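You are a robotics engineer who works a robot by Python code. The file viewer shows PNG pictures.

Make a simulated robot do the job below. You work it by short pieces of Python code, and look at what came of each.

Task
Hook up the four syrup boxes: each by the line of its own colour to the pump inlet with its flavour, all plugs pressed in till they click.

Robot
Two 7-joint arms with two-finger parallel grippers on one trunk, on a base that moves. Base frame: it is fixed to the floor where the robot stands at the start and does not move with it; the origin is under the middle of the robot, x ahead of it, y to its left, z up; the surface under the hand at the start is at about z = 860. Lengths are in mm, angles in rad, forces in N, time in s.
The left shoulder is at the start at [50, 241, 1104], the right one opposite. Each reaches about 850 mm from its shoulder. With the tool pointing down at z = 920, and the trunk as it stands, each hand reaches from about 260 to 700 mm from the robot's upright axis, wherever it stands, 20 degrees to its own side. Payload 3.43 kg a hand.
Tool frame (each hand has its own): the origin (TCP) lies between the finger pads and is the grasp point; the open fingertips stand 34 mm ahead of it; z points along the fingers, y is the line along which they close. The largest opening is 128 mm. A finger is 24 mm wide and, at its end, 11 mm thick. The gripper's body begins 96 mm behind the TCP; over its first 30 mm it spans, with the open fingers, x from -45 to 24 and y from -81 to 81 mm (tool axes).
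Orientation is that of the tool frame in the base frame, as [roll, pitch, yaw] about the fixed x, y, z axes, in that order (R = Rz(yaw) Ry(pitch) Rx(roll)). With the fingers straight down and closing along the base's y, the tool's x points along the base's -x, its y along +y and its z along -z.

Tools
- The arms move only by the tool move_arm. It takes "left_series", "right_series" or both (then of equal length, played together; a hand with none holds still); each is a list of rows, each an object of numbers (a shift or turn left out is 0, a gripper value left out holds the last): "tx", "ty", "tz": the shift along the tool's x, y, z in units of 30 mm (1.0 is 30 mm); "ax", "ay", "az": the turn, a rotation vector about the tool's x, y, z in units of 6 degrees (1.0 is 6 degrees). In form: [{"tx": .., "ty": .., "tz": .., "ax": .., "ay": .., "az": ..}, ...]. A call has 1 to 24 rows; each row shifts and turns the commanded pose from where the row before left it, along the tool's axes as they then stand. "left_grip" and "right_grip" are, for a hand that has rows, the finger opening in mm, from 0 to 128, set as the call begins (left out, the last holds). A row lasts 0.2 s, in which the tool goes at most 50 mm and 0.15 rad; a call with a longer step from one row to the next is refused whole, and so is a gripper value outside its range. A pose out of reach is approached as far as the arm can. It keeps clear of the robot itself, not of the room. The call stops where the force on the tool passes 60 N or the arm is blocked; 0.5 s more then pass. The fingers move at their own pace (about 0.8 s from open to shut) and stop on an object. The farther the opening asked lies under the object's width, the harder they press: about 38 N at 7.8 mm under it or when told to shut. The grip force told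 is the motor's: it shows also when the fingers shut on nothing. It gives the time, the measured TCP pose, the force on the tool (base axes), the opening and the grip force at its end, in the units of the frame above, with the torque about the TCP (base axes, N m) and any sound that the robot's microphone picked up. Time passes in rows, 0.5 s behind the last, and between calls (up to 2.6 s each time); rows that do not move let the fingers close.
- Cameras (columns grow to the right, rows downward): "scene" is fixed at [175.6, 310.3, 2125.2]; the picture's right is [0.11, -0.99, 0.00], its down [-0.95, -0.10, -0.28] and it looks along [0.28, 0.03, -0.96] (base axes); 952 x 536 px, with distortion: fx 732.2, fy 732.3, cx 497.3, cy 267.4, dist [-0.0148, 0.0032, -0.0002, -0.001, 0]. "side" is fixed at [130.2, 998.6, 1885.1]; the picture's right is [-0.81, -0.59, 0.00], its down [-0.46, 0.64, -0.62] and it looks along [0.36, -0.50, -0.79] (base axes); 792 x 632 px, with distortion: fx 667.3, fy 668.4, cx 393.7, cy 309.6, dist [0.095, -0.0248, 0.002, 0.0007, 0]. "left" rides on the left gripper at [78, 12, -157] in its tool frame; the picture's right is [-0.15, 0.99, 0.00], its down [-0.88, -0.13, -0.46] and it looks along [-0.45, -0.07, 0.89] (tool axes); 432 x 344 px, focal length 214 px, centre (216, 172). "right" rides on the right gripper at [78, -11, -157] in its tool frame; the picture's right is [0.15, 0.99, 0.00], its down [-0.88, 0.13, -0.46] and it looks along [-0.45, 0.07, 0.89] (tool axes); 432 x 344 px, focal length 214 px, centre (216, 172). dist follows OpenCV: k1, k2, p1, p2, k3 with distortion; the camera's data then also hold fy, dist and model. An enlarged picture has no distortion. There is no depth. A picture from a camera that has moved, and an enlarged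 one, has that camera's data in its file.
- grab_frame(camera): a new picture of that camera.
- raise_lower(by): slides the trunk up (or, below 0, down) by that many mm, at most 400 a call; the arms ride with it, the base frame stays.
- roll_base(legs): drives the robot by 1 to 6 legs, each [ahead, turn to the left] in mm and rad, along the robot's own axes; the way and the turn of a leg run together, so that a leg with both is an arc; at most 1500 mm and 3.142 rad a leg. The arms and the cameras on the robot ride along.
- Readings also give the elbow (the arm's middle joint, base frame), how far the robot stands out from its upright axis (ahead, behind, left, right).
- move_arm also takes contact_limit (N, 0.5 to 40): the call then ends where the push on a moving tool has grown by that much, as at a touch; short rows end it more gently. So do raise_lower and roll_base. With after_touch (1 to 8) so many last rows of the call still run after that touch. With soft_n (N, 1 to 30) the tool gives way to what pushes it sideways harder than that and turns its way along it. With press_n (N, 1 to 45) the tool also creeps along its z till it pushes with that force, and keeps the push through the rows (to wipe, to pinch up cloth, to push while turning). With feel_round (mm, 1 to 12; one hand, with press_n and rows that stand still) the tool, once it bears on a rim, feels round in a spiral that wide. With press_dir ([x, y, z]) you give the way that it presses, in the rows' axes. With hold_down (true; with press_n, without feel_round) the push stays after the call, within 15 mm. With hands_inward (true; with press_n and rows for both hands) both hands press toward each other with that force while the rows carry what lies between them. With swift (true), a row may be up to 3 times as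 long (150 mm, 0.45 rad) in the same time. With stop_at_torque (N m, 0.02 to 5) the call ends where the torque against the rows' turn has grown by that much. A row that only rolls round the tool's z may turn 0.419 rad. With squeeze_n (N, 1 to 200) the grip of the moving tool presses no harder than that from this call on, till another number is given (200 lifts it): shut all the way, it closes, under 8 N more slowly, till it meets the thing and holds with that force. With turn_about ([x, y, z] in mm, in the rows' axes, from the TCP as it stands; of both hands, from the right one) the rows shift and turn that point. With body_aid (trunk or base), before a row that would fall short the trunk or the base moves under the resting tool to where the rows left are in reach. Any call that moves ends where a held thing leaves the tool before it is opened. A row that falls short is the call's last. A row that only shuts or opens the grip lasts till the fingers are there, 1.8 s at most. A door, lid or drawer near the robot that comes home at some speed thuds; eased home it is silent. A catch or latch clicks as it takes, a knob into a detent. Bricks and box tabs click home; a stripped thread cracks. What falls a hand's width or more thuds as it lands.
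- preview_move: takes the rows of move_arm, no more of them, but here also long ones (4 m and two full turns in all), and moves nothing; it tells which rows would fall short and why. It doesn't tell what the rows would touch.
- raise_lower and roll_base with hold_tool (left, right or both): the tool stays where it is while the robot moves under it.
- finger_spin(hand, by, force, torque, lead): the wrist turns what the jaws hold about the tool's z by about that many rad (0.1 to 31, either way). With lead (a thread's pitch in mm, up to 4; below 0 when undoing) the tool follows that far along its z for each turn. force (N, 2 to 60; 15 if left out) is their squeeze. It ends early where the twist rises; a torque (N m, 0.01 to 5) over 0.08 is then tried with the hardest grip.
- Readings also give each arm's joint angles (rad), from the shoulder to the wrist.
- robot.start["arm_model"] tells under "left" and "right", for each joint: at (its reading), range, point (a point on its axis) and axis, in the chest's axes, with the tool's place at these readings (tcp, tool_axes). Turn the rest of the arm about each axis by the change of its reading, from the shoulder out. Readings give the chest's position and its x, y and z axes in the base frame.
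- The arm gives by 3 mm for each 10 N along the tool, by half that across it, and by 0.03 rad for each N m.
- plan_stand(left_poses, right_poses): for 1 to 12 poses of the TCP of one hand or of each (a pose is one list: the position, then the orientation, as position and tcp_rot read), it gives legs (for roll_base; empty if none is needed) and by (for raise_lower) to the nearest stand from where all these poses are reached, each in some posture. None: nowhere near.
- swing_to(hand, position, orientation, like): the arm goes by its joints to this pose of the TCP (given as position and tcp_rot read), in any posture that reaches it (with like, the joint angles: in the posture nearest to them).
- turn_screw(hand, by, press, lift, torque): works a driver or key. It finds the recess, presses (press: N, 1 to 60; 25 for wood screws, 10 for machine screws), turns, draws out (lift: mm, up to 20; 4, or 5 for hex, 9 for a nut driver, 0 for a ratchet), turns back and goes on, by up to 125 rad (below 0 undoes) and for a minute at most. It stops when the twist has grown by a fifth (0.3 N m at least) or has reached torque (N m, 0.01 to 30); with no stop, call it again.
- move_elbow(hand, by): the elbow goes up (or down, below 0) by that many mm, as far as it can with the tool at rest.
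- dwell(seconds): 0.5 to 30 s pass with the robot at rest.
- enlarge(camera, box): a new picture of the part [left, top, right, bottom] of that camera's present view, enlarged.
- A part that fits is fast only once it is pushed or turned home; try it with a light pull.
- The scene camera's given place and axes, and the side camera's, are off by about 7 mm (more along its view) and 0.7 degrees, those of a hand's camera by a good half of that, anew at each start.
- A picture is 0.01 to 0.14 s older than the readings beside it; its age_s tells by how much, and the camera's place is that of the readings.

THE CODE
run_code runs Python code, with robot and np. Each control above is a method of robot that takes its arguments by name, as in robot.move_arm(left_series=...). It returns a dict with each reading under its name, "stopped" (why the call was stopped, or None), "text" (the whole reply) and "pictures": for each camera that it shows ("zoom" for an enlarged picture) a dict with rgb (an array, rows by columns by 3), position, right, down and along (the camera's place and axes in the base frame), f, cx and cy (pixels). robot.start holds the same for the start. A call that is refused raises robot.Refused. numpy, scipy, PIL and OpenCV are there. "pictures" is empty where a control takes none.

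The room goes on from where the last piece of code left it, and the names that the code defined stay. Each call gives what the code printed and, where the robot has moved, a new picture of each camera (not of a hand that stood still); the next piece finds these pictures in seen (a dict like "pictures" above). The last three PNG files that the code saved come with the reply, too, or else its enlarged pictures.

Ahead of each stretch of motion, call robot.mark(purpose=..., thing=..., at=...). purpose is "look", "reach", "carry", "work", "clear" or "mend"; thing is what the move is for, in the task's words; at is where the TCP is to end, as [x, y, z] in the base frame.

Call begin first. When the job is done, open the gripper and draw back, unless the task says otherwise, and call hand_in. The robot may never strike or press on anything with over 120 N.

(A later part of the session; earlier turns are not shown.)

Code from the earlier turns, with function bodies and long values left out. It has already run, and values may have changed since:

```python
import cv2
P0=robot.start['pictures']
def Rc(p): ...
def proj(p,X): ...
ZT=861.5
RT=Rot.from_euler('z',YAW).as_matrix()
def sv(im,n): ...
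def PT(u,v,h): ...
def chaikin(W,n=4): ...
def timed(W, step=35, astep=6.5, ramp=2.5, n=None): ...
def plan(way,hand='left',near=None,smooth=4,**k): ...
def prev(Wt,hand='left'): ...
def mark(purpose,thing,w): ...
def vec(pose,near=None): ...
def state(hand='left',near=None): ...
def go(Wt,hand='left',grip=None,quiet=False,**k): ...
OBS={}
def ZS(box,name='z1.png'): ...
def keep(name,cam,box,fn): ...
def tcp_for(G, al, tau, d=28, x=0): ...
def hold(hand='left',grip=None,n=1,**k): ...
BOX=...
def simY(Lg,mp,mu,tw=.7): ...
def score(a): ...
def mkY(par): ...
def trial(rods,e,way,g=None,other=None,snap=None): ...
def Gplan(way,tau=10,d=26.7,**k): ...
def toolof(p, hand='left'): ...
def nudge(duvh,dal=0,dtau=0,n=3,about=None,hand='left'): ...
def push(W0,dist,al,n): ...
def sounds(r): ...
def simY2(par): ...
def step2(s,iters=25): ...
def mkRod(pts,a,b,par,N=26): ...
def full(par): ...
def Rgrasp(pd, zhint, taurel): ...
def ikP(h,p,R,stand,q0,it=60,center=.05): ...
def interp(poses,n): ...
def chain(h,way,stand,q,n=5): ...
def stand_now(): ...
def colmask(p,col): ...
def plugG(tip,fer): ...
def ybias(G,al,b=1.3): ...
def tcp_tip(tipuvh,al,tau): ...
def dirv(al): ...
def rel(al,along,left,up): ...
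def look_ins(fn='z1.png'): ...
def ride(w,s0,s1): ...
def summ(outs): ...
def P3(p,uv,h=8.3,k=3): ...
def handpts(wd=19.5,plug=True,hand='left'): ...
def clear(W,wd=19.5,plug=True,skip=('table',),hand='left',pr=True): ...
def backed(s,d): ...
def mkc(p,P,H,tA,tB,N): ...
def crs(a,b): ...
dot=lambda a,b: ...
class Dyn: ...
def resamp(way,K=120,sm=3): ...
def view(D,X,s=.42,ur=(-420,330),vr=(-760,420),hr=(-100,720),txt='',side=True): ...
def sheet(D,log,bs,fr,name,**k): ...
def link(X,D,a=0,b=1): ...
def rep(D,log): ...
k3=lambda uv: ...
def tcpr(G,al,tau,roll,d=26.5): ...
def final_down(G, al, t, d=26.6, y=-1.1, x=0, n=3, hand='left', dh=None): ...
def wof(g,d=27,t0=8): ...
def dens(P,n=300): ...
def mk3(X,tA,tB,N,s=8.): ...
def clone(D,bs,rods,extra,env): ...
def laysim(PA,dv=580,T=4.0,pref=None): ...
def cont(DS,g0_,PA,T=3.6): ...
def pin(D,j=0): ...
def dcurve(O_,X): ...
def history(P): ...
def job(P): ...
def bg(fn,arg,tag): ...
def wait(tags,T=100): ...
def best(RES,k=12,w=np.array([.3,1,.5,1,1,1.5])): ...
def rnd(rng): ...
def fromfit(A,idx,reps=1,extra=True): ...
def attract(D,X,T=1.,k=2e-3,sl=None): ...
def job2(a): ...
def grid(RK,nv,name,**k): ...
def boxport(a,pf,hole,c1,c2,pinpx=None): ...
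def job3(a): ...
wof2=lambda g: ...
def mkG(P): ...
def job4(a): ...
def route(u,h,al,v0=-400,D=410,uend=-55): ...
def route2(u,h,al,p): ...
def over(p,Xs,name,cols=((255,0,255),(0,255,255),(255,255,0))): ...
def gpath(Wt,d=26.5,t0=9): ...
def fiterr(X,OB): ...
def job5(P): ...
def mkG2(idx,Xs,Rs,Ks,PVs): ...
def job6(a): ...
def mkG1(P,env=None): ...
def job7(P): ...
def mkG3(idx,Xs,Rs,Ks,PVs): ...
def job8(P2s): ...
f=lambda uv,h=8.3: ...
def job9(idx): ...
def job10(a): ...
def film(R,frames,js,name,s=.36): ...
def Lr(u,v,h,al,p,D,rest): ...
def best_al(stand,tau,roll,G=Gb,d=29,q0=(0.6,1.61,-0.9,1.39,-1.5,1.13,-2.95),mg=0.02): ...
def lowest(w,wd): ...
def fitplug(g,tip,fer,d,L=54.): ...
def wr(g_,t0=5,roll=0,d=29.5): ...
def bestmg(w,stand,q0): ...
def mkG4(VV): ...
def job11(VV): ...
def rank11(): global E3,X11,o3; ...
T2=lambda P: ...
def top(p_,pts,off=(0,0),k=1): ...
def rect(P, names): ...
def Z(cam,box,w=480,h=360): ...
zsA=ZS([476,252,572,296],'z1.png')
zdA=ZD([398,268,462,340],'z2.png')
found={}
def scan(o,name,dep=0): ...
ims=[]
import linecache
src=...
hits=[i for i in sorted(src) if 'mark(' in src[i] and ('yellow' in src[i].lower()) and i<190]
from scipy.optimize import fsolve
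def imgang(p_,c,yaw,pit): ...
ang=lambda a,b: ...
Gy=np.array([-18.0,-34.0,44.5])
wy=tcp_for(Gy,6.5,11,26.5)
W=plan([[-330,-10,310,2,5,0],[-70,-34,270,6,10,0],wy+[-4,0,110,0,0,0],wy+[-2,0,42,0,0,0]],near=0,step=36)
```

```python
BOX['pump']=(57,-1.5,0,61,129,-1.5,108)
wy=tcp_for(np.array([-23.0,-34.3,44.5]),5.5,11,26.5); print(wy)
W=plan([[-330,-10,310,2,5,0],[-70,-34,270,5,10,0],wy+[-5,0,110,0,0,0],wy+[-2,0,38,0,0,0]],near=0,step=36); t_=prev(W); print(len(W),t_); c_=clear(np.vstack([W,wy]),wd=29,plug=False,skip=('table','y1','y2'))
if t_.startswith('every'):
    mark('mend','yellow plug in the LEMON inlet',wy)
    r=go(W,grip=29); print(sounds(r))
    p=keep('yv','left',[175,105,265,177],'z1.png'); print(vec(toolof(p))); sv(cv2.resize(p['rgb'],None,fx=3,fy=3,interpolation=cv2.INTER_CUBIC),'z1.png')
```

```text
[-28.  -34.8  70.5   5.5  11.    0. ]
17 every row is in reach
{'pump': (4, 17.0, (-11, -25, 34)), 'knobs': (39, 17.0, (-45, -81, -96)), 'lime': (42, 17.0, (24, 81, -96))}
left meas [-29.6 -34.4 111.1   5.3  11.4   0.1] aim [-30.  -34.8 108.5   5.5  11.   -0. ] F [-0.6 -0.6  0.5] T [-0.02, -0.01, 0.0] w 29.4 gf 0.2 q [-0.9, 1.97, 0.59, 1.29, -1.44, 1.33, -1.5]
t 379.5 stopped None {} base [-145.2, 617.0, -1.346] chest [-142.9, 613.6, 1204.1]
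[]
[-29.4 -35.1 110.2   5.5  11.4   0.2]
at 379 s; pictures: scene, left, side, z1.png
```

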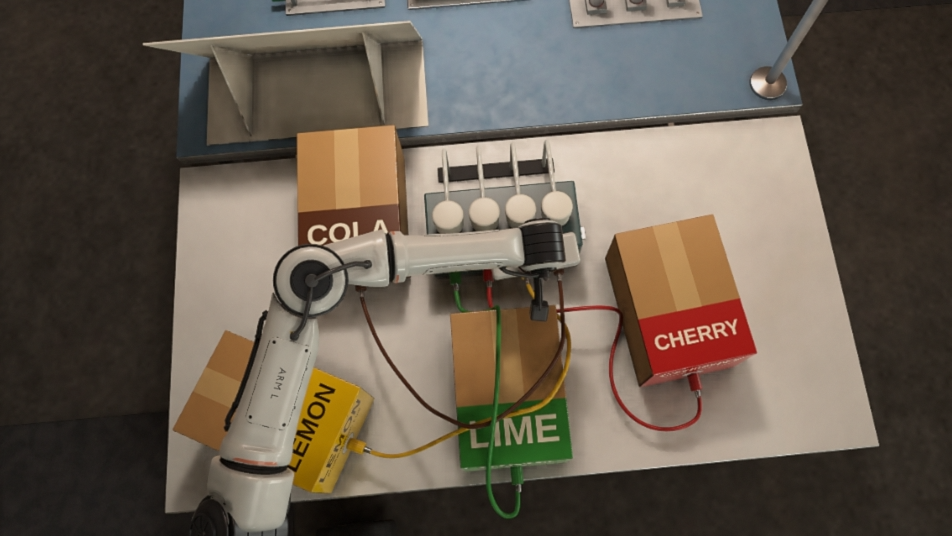

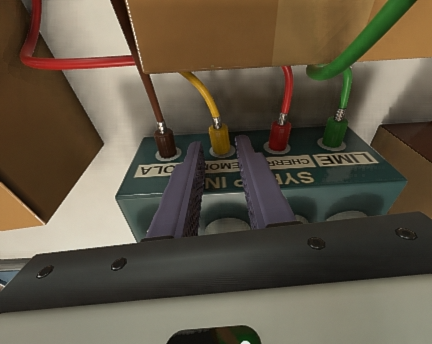

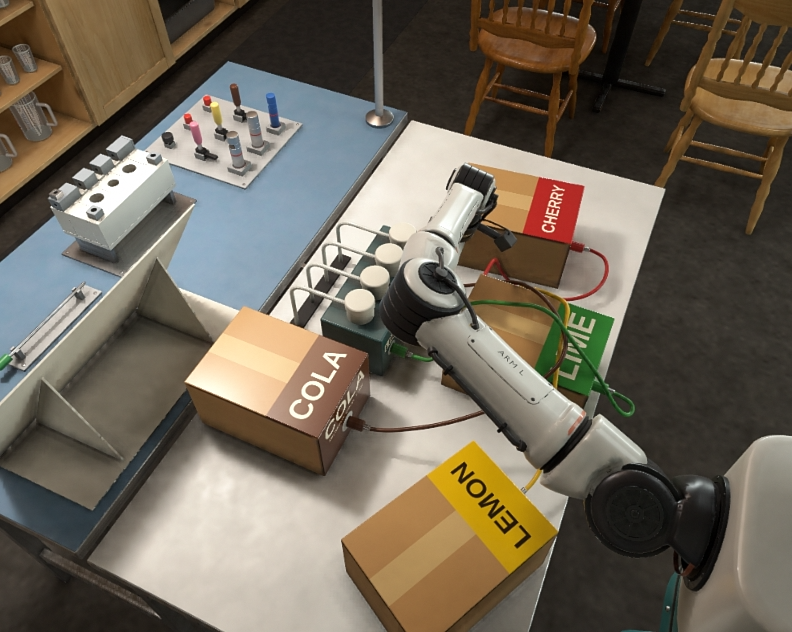

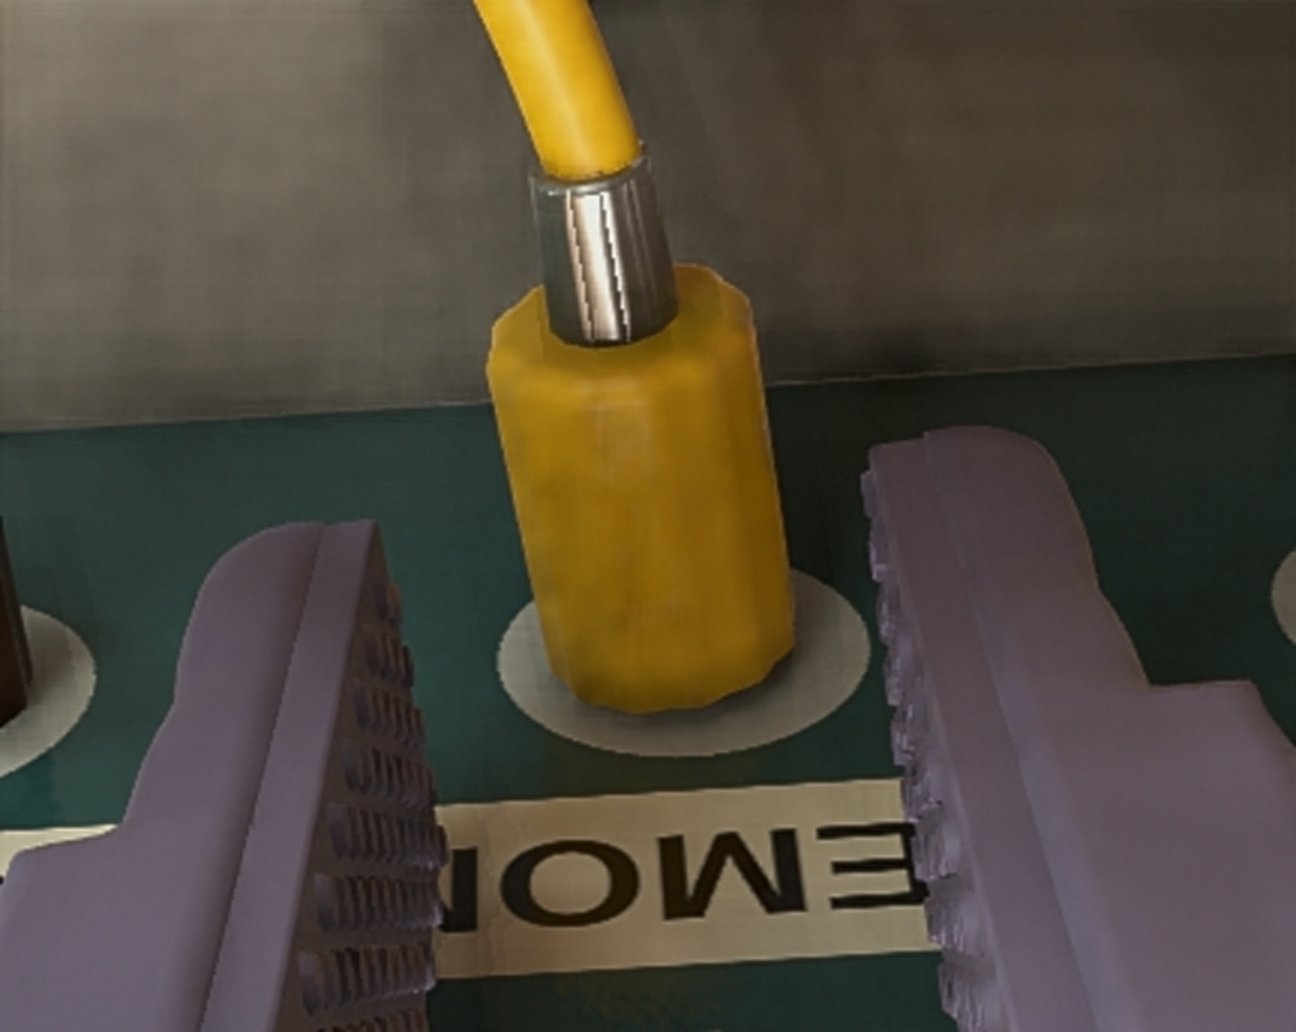

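```python
F_=P3(p,(588,160),44.3); B_=P3(p,(671,642),44.3); Rg=P3(p,(683,655),44.3); d_=B_-F_; ay=np.degrees(np.arctan2(d_[1],d_[0])); print(F_,B_,Rg,np.linalg.norm(d_),ay)
Gy=B_-dirv(ay)*17.3
Wd=final_down(Gy,ay,toolof(p),d=26.3,y=-0.8,n=5); print(np.round(Wd,1),prev(Wd)); clear(Wd,wd=29,plug=False,skip=('table','y1','y2'))
```

```text
[-43.2 -37.   44.3] [ -3.2 -32.8  44.3] [ -2.  -31.9  44.3] 40.16189897487017 6.090361181408402
shift [  3.7   0.6 -40.2   0.6   0.    0. ]
[[-29.3 -34.7 100.5   5.6  11.   -0. ]
 [-28.5 -34.5  92.5   5.7  11.   -0. ]
 [-27.8 -34.4  84.4   5.9  11.   -0. ]
 [-27.  -34.3  76.4   6.   11.   -0. ]
 [-26.3 -34.2  68.4   6.1  11.   -0. ]] every row is in reach
{'pump': (2, 4.0, (-11, -25, 34)), 'knobs': (36, 4.0, (-45, -81, -96)), 'lime': (41, 4.0, (24, 81, -96))}
at 379 s; pictures: scene, side
```

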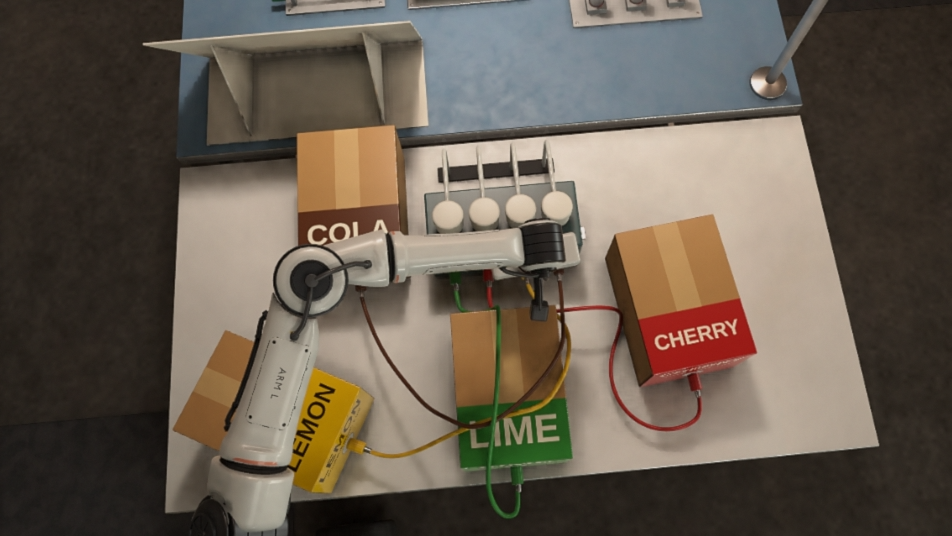

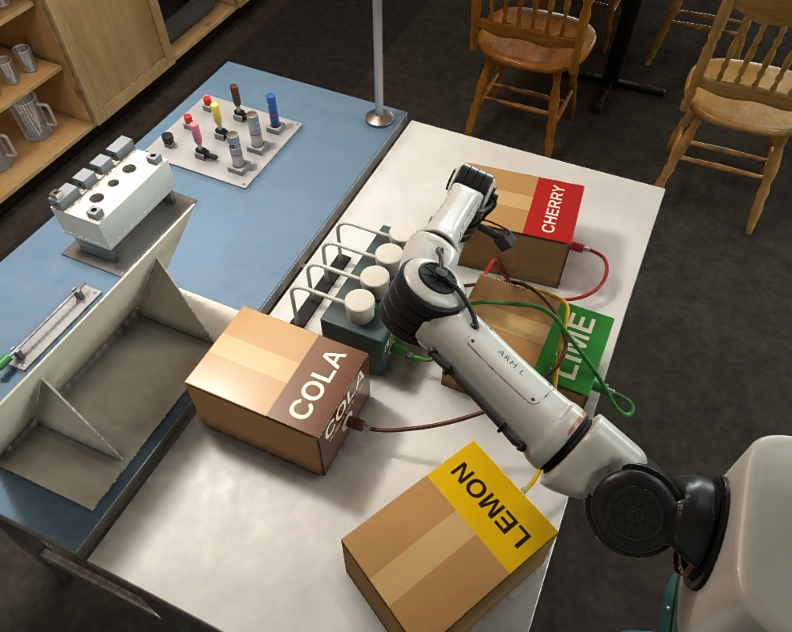

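```python
Wd=final_down(Gy-dirv(ay)*1.0,ay,toolof(p),d=26.3,y=-0.8,n=5)
r=go(Wd,contact_limit=5)
if not r['stopped']:
    r=hold(grip=0); print(sounds(r))
g=keep('yvg','left',[180,130,270,202],'z1.png'); print(vec(toolof(g))); sv(cv2.resize(g['rgb'],None,fx=2,fy=2,interpolation=cv2.INTER_CUBIC),'z1.png')
```

```text
shift [  2.7   0.5 -40.2   0.6   0.    0. ]
left meas [-25.6 -35.2  70.9   5.9  11.5   0.2] aim [-27.3 -34.3  68.4   6.1  11.   -0. ] F [-0.  -0.5  0.3] T [0.02, -0.01, -0.02] w 29.4 gf 0.0 q [-0.97, 2.0, 0.52, 1.26, -1.38, 1.2, -1.49]
t 381.6 stopped None {} base [-145.3, 616.9, -1.346] chest [-144.1, 615.2, 1202.6]
left meas [-25.7 -34.9  70.8   6.6  11.3   0.3] aim [-27.3 -34.3  68.4   6.1  11.   -0. ] F [-0.3  0.9 -0.6] T [0.01, 0.02, 0.01] w 17.3 gf 37.9 q [-0.97, 2.0, 0.52, 1.26, -1.38, 1.21, -1.49]
t 382.3 stopped None {'left_mean force': [-0.41, 0.28, -0.23], 'right_mean force': [0.04, -0.15, -0.02]} base [-145.3, 617.0, -1.346] chest [-144.1, 615.2, 1202.6]
[]
[-27.5 -35.7  68.6   6.6  11.4   0.4]
at 382 s; pictures: scene, left, side, z1.png
```

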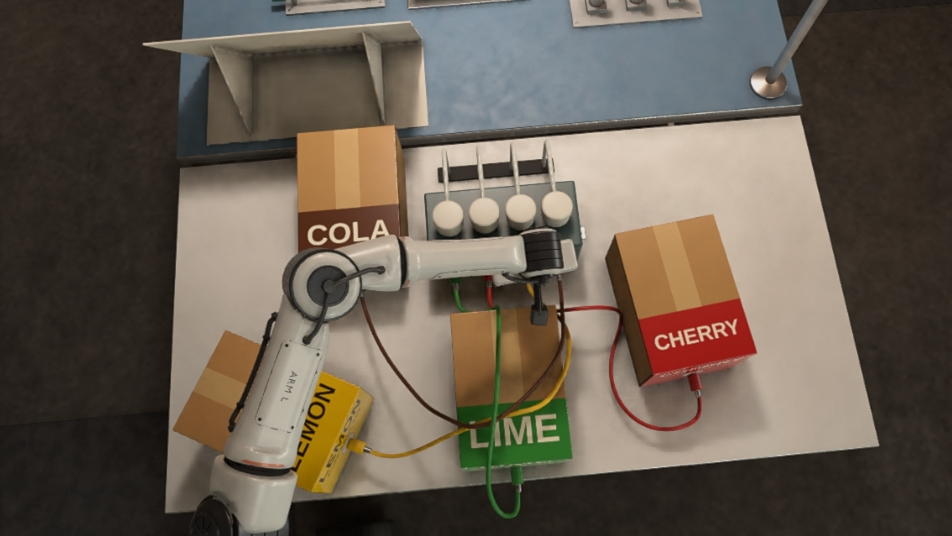

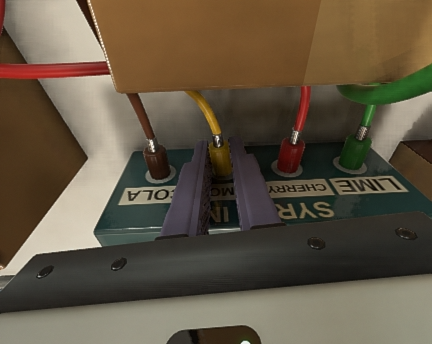

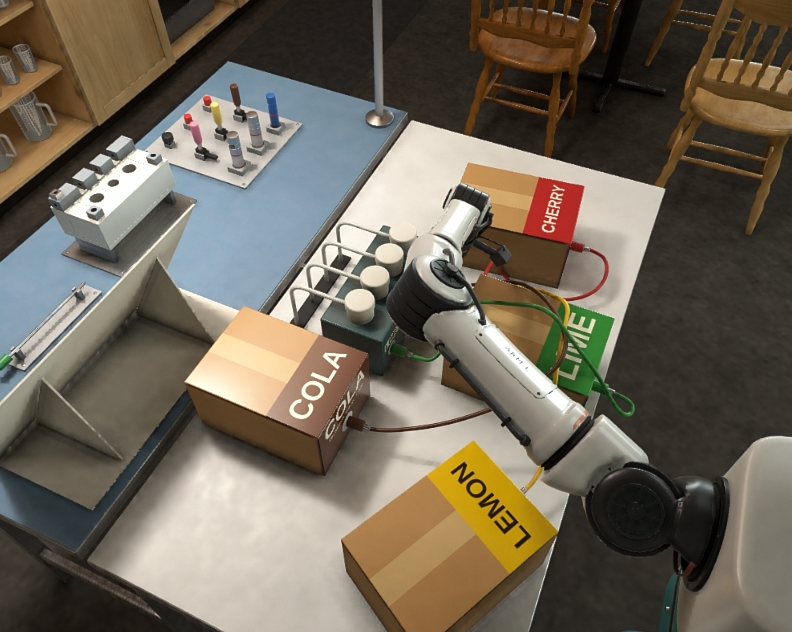

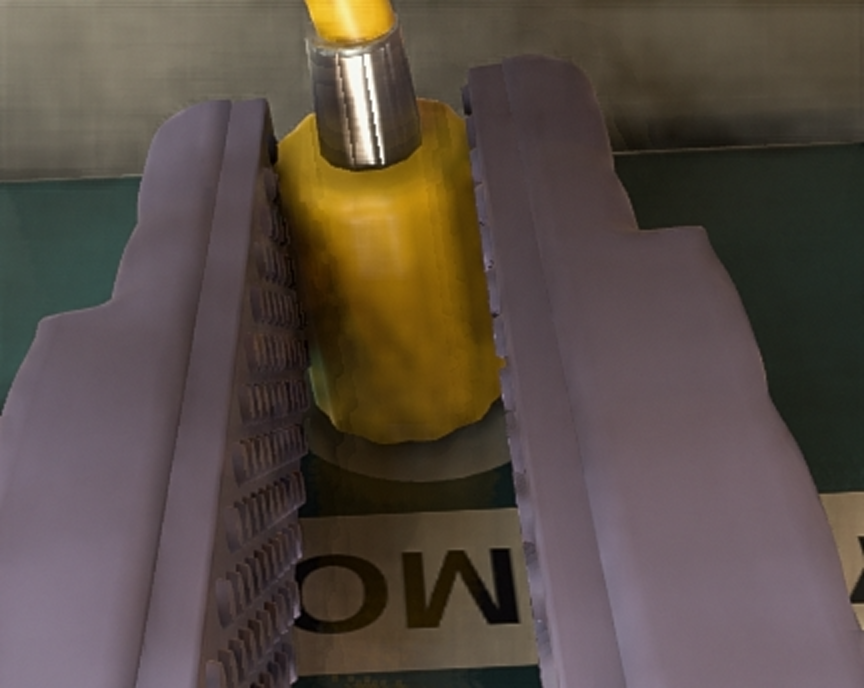

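```python
PIN=np.array([-26.3,-0.8,31.4])
W=nudge([1.0,0,0],dal=-6.3,n=6); mark('work','press the yellow plug square into the LEMON inlet',W[-1])
r=go(W,stop_at_torque=0.3); print(sounds(r))
g2=keep('yvg2','left',[180,130,270,202],'z1.png'); print(vec(toolof(g2))); sv(cv2.resize(g2['rgb'],None,fx=2,fy=2,interpolation=cv2.INTER_CUBIC),'z1.png')
```

```text
left meas [-26.8 -32.7  70.    2.2  11.2  -0.1] aim [-26.4 -30.8  68.4  -0.2  11.   -0. ] F [ 0.1 -0.6  0.7] T [-0.02, 0.06, 0.22] w 17.3 gf 38.3 q [-0.94, 1.98, 0.51, 1.29, -1.4, 1.2, -1.55]
t 384.7 stopped stopped in row 6 (left hand): the torque grew by the amount asked; the commanded pose is now the measured one {'stopped in row 6 (left hand)': 'the torque grew by the amount asked; the commanded pose is now the measured one'} base [-145.2, 616.9, -1.346] chest [-144.0, 615.1, 1202.6]
[]
[-26.2 -33.6  69.8   2.2  11.1   0.1]
at 385 s; pictures: scene, left, side, z1.png
```

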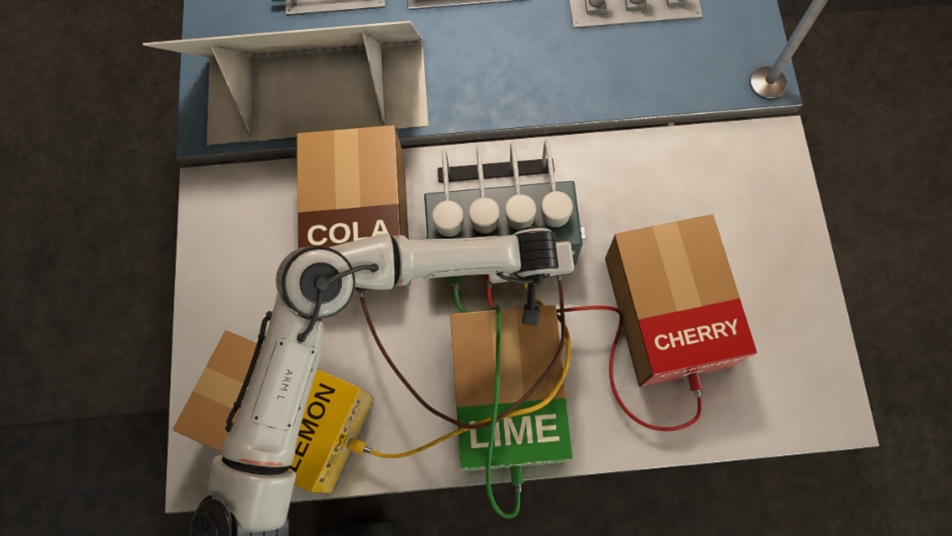

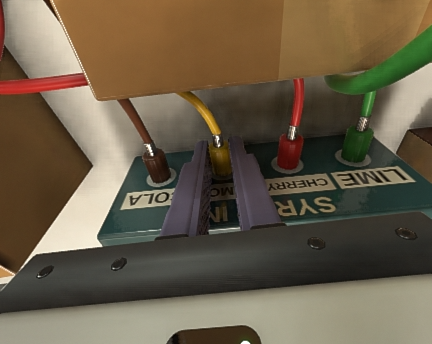

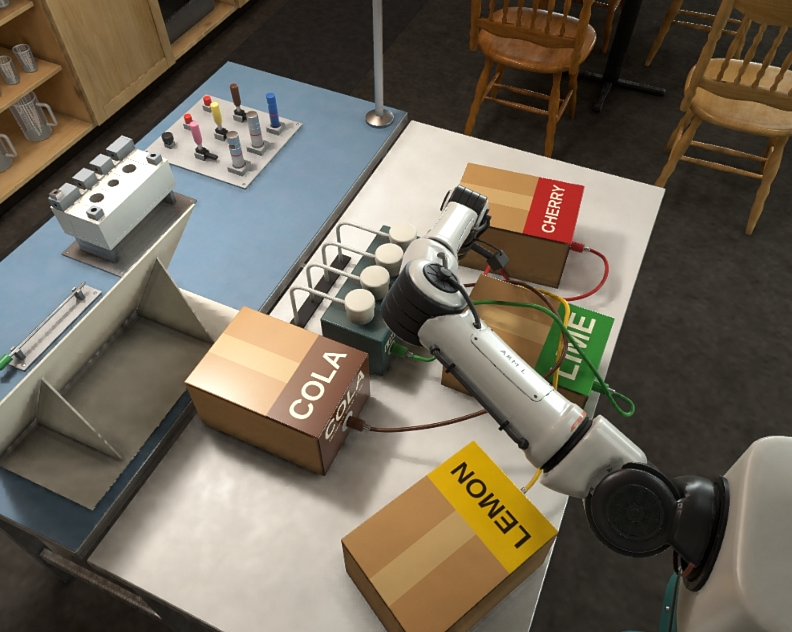

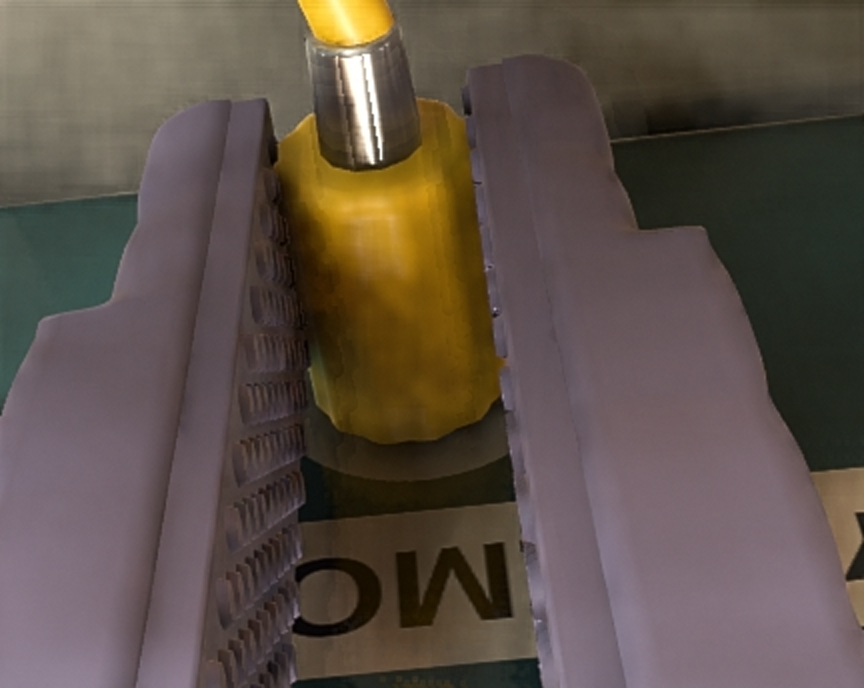

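```python
r=go(nudge([9,0,0],dtau=0.7,n=3)); print(sounds(r))
g3=keep('yvg3','left',[180,130,270,202],'z1.png'); print(vec(toolof(g3))); sv(cv2.resize(g3['rgb'],None,fx=2,fy=2,interpolation=cv2.INTER_CUBIC),'z1.png')
```

```text
left meas [-25.2 -33.3  70.9   1.9  10.5   0.1] aim [-18.1 -32.7  69.6   2.2  11.9  -0.1] F [-15.2   1.3   0.3] T [0.02, 0.45, 0.29] w 17.3 gf 38.2 q [-0.95, 1.98, 0.51, 1.28, -1.38, 1.2, -1.58]
t 385.6 stopped None {} base [-145.4, 616.9, -1.346] chest [-144.8, 616.5, 1201.7]
[]
[-25.4 -33.2  69.9   1.9  10.7   0.2]
at 386 s; pictures: scene, side, z1.png
```

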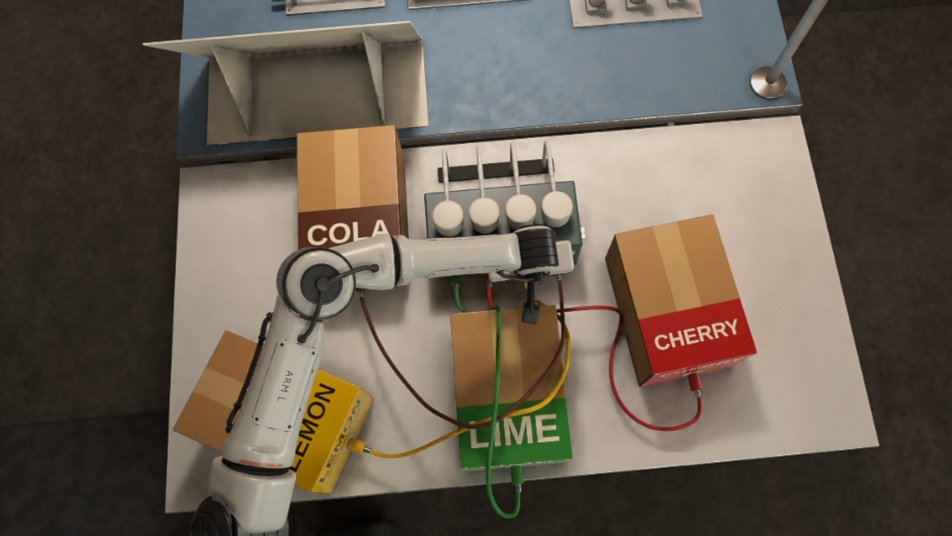

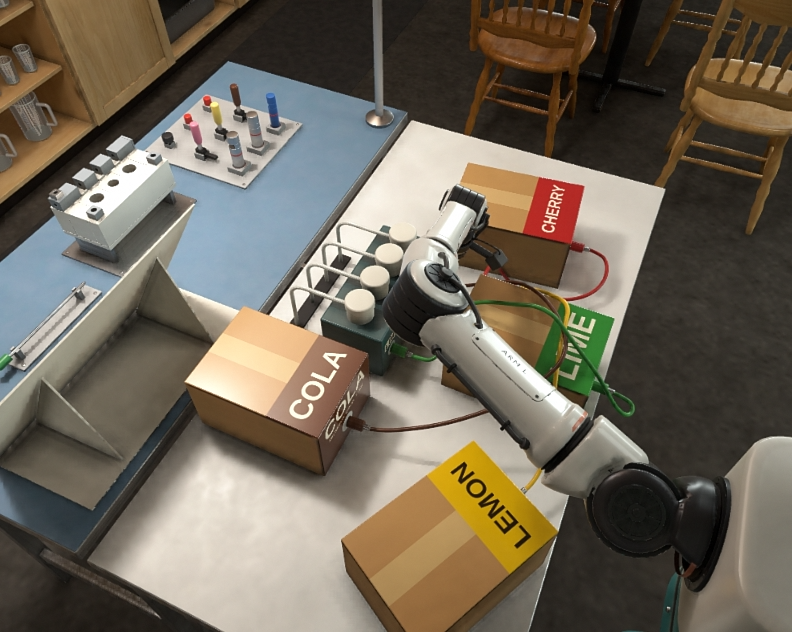

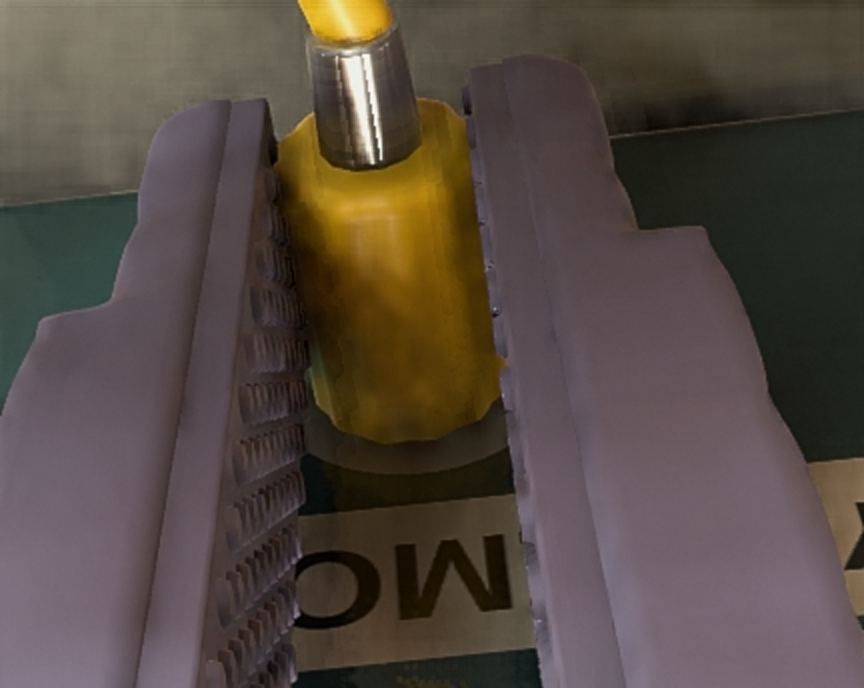

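```python
W=nudge([-12.5,0,0],dtau=-1.0,n=4); mark('work','check the yellow plug with a light pull',W[-1])
r=go(W); print(sounds(r))
g4=keep('yvg4','left',[180,130,270,202],'z1.png'); print(vec(toolof(g4)))
sv(cv2.resize(np.hstack([OBS['gin2']['rgb'],OBS['gin3']['rgb'],g4['rgb']]),None,fx=1.5,fy=1.5,interpolation=cv2.INTER_CUBIC),'z1.png')
```

```text
left meas [-25.7 -33.3  70.4   2.   11.5  -0.3] aim [-30.1 -32.6  70.2   2.2  10.9  -0.1] F [ 7.  -0.4 -0.2] T [-0.01, -0.12, 0.18] w 17.3 gf 37.8 q [-0.93, 1.98, 0.5, 1.3, -1.41, 1.19, -1.54]
t 386.7 stopped None {} base [-145.0, 617.0, -1.346] chest [-142.4, 615.3, 1201.7]
[]
[-25.9 -33.6  69.4   2.   11.6  -0.1]
at 387 s; pictures: scene, side, z1.png
```

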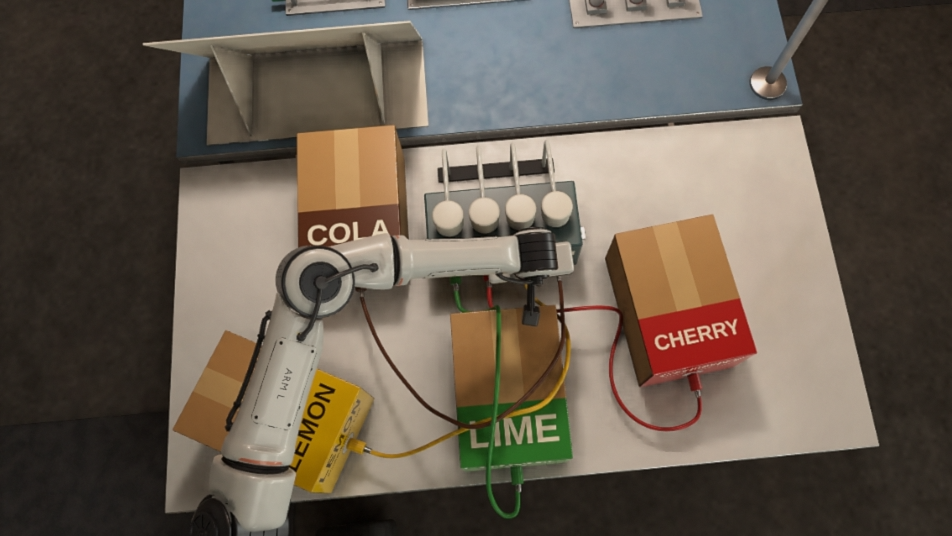

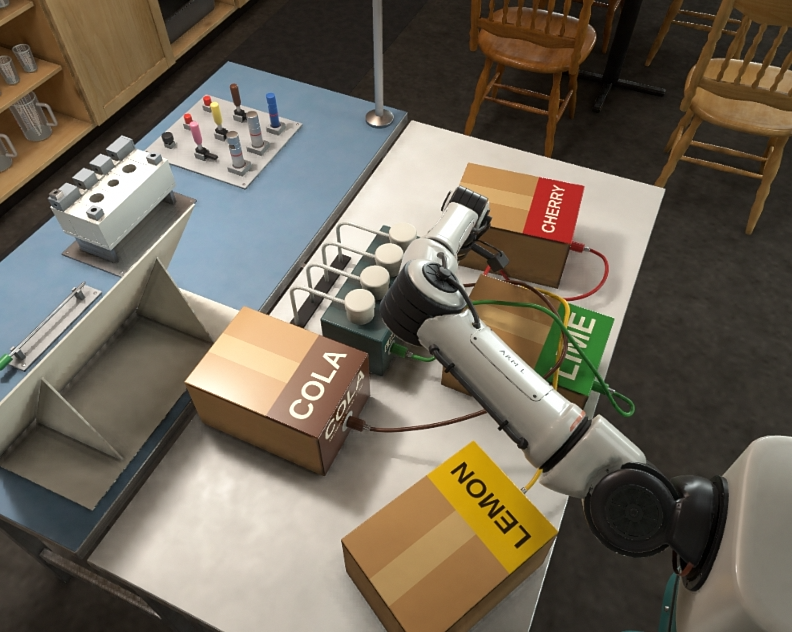

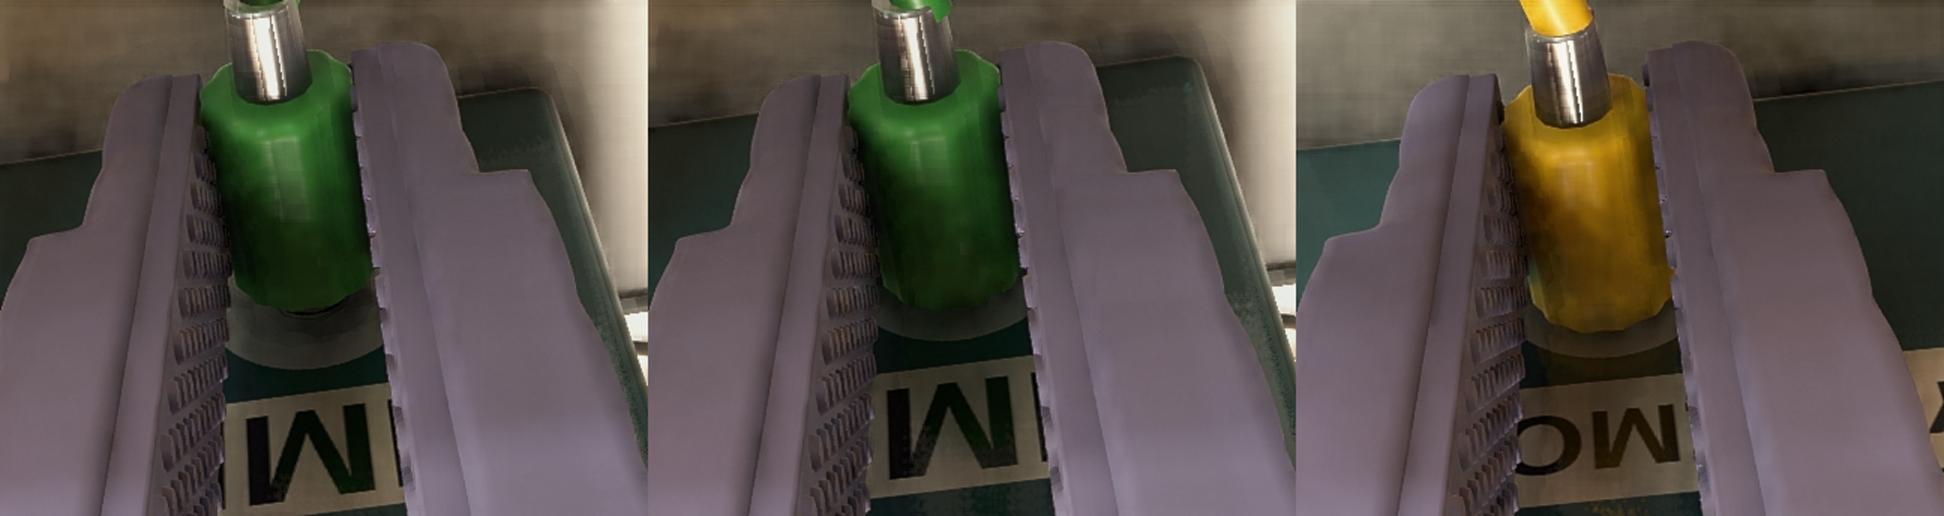

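```python
w0=state(near=0)
W1=plan([w0+[-1,0,60,0,0,0],w0+[-10,0,165,0,-2,0]],near=0,step=36)
W2=timed(chaikin([W1[-1],[-110,-25,300,2,6,0],[-330,-10,330,0,3,0]],3),step=42)
Wall=np.vstack([W1,W2]); t_=prev(Wall); print(len(W1),len(W2),t_); clear(W1,wd=31,plug=False,skip=('table','y1','y2')); clear(W2,wd=110,plug=False)
if t_.startswith('every'):
    mark('clear','yellow plug in the LEMON inlet',Wall[-1])
    r=hold(grip=31); print(sounds(r)); r=go(W1); print(sounds(r))
    if not r['stopped'] and np.linalg.norm(r['left_ft_force'])<4:
        r=go(W2,grip=110); print(sounds(r))
```

```text
8 10 every row is in reach
{'pump': (8, 0.0, (-11, -26, 34)), 'lime': (44, 0.0, (18, 41, -70))}
{}
left meas [-25.5 -33.6  70.5   2.2  11.4  -0.1] aim [-30.1 -32.6  70.2   2.2  10.9  -0.1] F [-1.  -0.2  0.2] T [-0.02, 0.02, -0.01] w 31.2 gf 0.1 q [-0.94, 1.98, 0.5, 1.3, -1.4, 1.19, -1.54]
t 388.1 stopped None {'left_mean force': [-0.23, 0.3, 0.05], 'right_mean force': [-0.18, 0.08, 0.0]} base [-145.3, 616.9, -1.346] chest [-143.7, 615.8, 1202.0]
[]
left meas [-39.6 -32.8 236.    1.6   9.   -0.1] aim [-40.1 -32.6 235.2   2.2   8.9  -0.1] F [-0.2 -0.8  0.1] T [0.0, 0.0, -0.01] w 31.2 gf 0.1 q [-0.61, 2.04, 0.55, 1.22, -1.33, 1.59, -1.65]
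t 390.1 stopped None {} base [-145.3, 616.9, -1.346] chest [-143.8, 615.5, 1200.8]
[]
left meas [-328.8   -6.5  331.    -0.5    3.2    0. ] aim [-330.  -10.  330.    0.    3.   -0.] F [-0.3 -0.4 -0.3] T [-0.0, -0.01, 0.0] w 109.8 gf 0.0 q [-0.46, 2.35, 0.79, 1.7, -0.92, 1.66, -0.98]
t 392.5 stopped None {} base [-145.2, 617.0, -1.346] chest [-143.7, 615.9, 1201.9]
[]
at 393 s; pictures: scene, left, side
```

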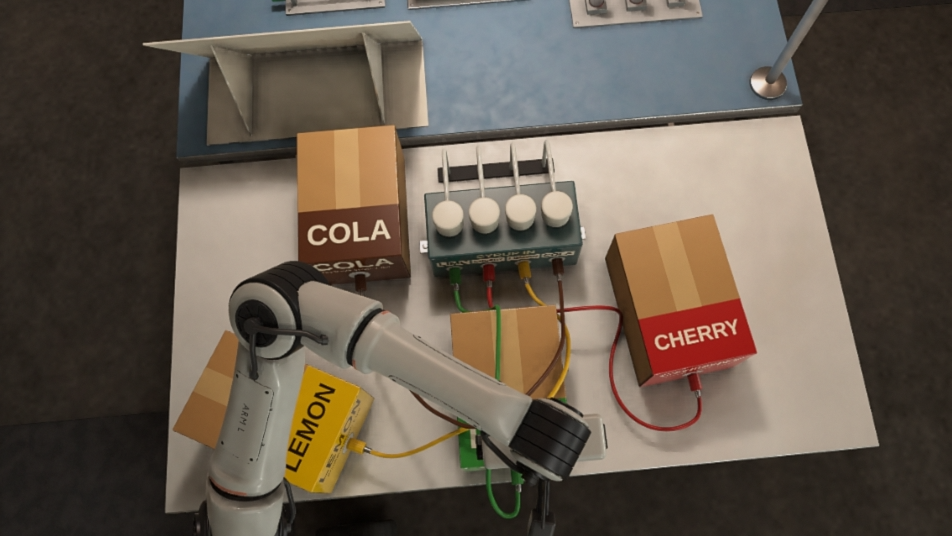

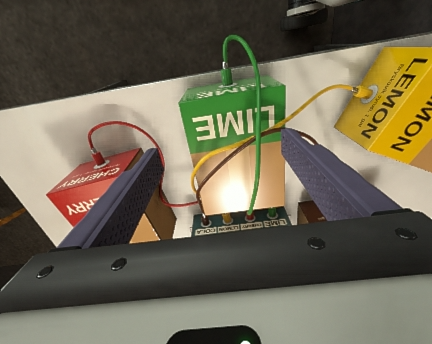

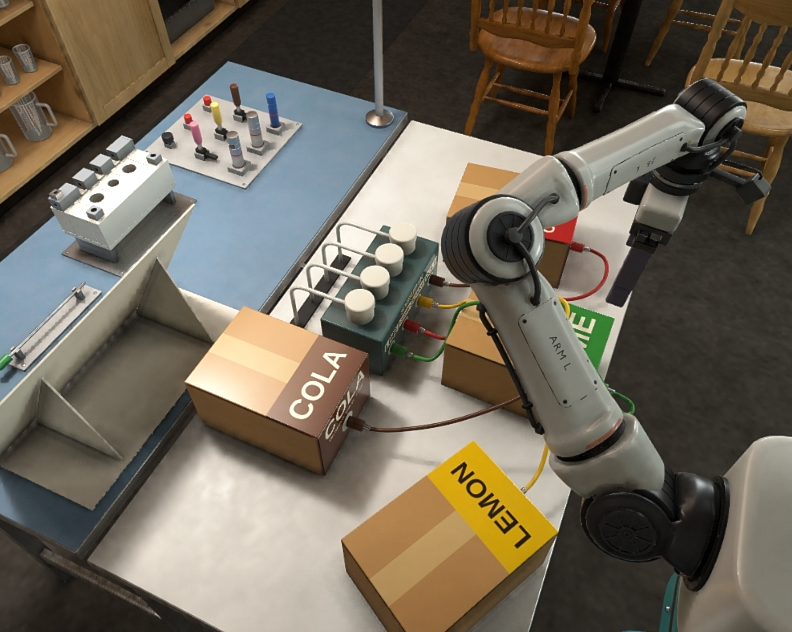

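```python
row1=np.hstack([Z('side',[335,405,385,445]),Z('scene',[335,428,385,466]),Z('scene',[672,362,722,400]),Z('left',[202,54,254,94])])
row2=np.hstack([Z('side',[380,333,420,365]),Z('side',[393,310,433,342]),Z('side',[407,286,447,318]),Z('side',[419,266,459,298])])
sv(np.vstack([row1,row2]),'z1.png'); zs=ZS([425,245,590,325],'z2.png')
```

```text
at 393 s; pictures: z1.png, z2.png
```

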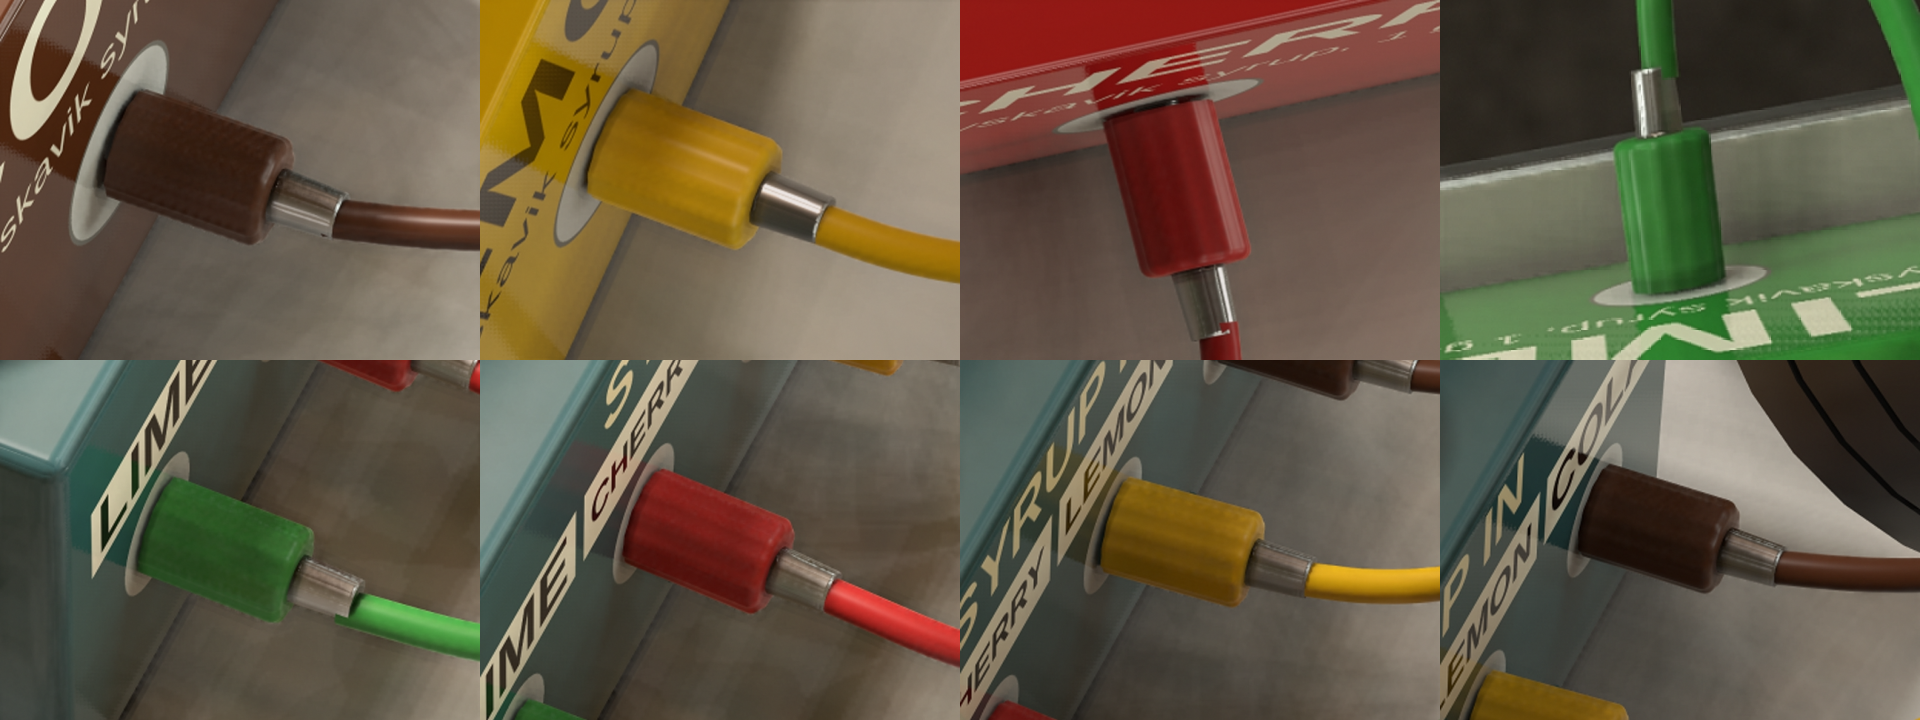

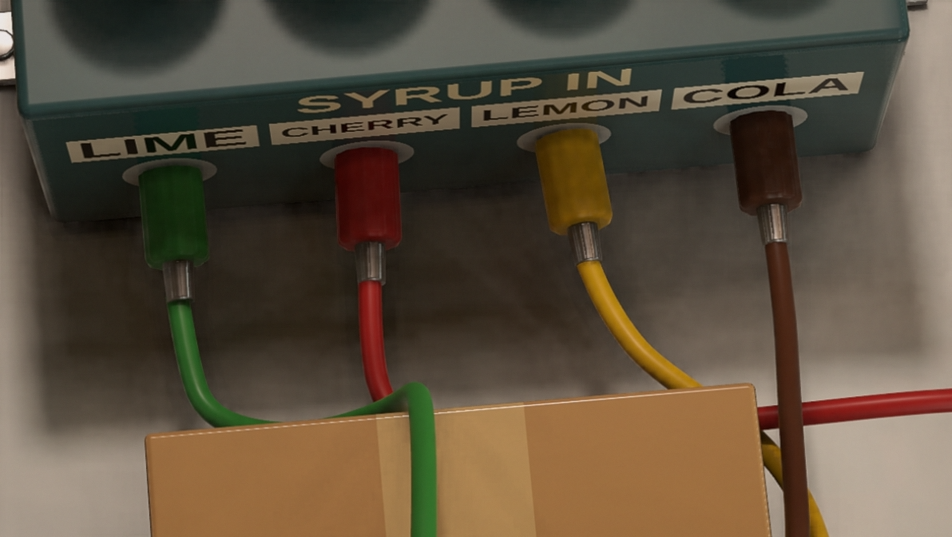

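```python
def floormap(p_,ur=(-1500,300),vr=(-200,1800),s=.4):
    U,V=np.meshgrid(np.arange(ur[1],ur[0],-1/s),np.arange(vr[1],vr[0],-1/s),indexing='ij'); P=np.c_[U.ravel(),V.ravel(),np.full(U.size,-ZT)]; o=PT(0,0,0); Xw=o+P@RT.T
    c=(Xw-p_['position'])@Rc(p_).T; ok=c[:,2]>50; x=p_['f']*c[:,0]/np.maximum(c[:,2],1)+p_['cx']; y=p_['f']*c[:,1]/np.maximum(c[:,2],1)+p_['cy']; x[~ok]=-9
    im=cv2.remap(np.ascontiguousarray(p_['rgb']),x.reshape(U.shape).astype('f4'),y.reshape(U.shape).astype('f4'),cv2.INTER_LINEAR); im=np.clip(im.astype(float)*1.5,0,255).astype('uint8')
    px=lambda u,v:(int((vr[1]-v)*s),int((ur[1]-u)*s)); cv2.rectangle(im,px(262,596),px(-364,-200),(0,255,255),1); cv2.rectangle(im,px(-360,1110),px(-1240,400),(255,0,255),1); return im
rp=robot.grab_frame(camera='right')['pictures']['right']; lp=robot.grab_frame(camera='left')['pictures']['left']
L=[('floorL',OBS['floorL']),('right',rp),('left',lp),('start left',P0['left']),('scene',seen['scene']),('side',seen['side'])]
ims=[floormap(p_,s=.28) for n,p_ in L]
sv(np.vstack([np.hstack(ims[:3]),np.hstack(ims[3:])]),'z1.png'); sv(cv2.resize(np.hstack([OBS['floorL']['rgb'],rp['rgb']]),None,fx=2,fy=2),'z2.png')
print([ (i,l.strip()[:140]) for i in sorted(src) for l in src[i].split('\n') if 'roll_base(' in l and i<190])
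```

```text
[(59, "r=upd(robot.roll_base(legs=[[0,0.6]],hold_tool='right')); sync('left'); sync('right'); show(r,('left','right')); print(sounds(r))"), (93, "r=upd(robot.roll_base(legs=[[0,-1.941],[-792,0]])); sync('left'); sync('right'); show(r,('left','right')); print(stand_now(), r.get('stands "), (99, "r=upd(robot.roll_base(legs=[[420,0]],contact_limit=10)); sync('left'); sync('right'); show(r,('left',)); print(stand_now())"), (110, "r=upd(robot.roll_base(legs=[[-190,0]])); sync('left'); sync('right'); show(r,('left',)); print(stand_now())"), (126, "r=upd(robot.roll_base(legs=[[499,0]])); sync('left'); sync('right'); show(r,('left',)); print(stand_now())"), (143, "r=upd(robot.roll_base(legs=[[-530,0]],contact_limit=10)); sync('left'); sync('right'); show(r,('left',)); print(stand_now())")]
at 393 s; pictures: z1.png, z2.png
```

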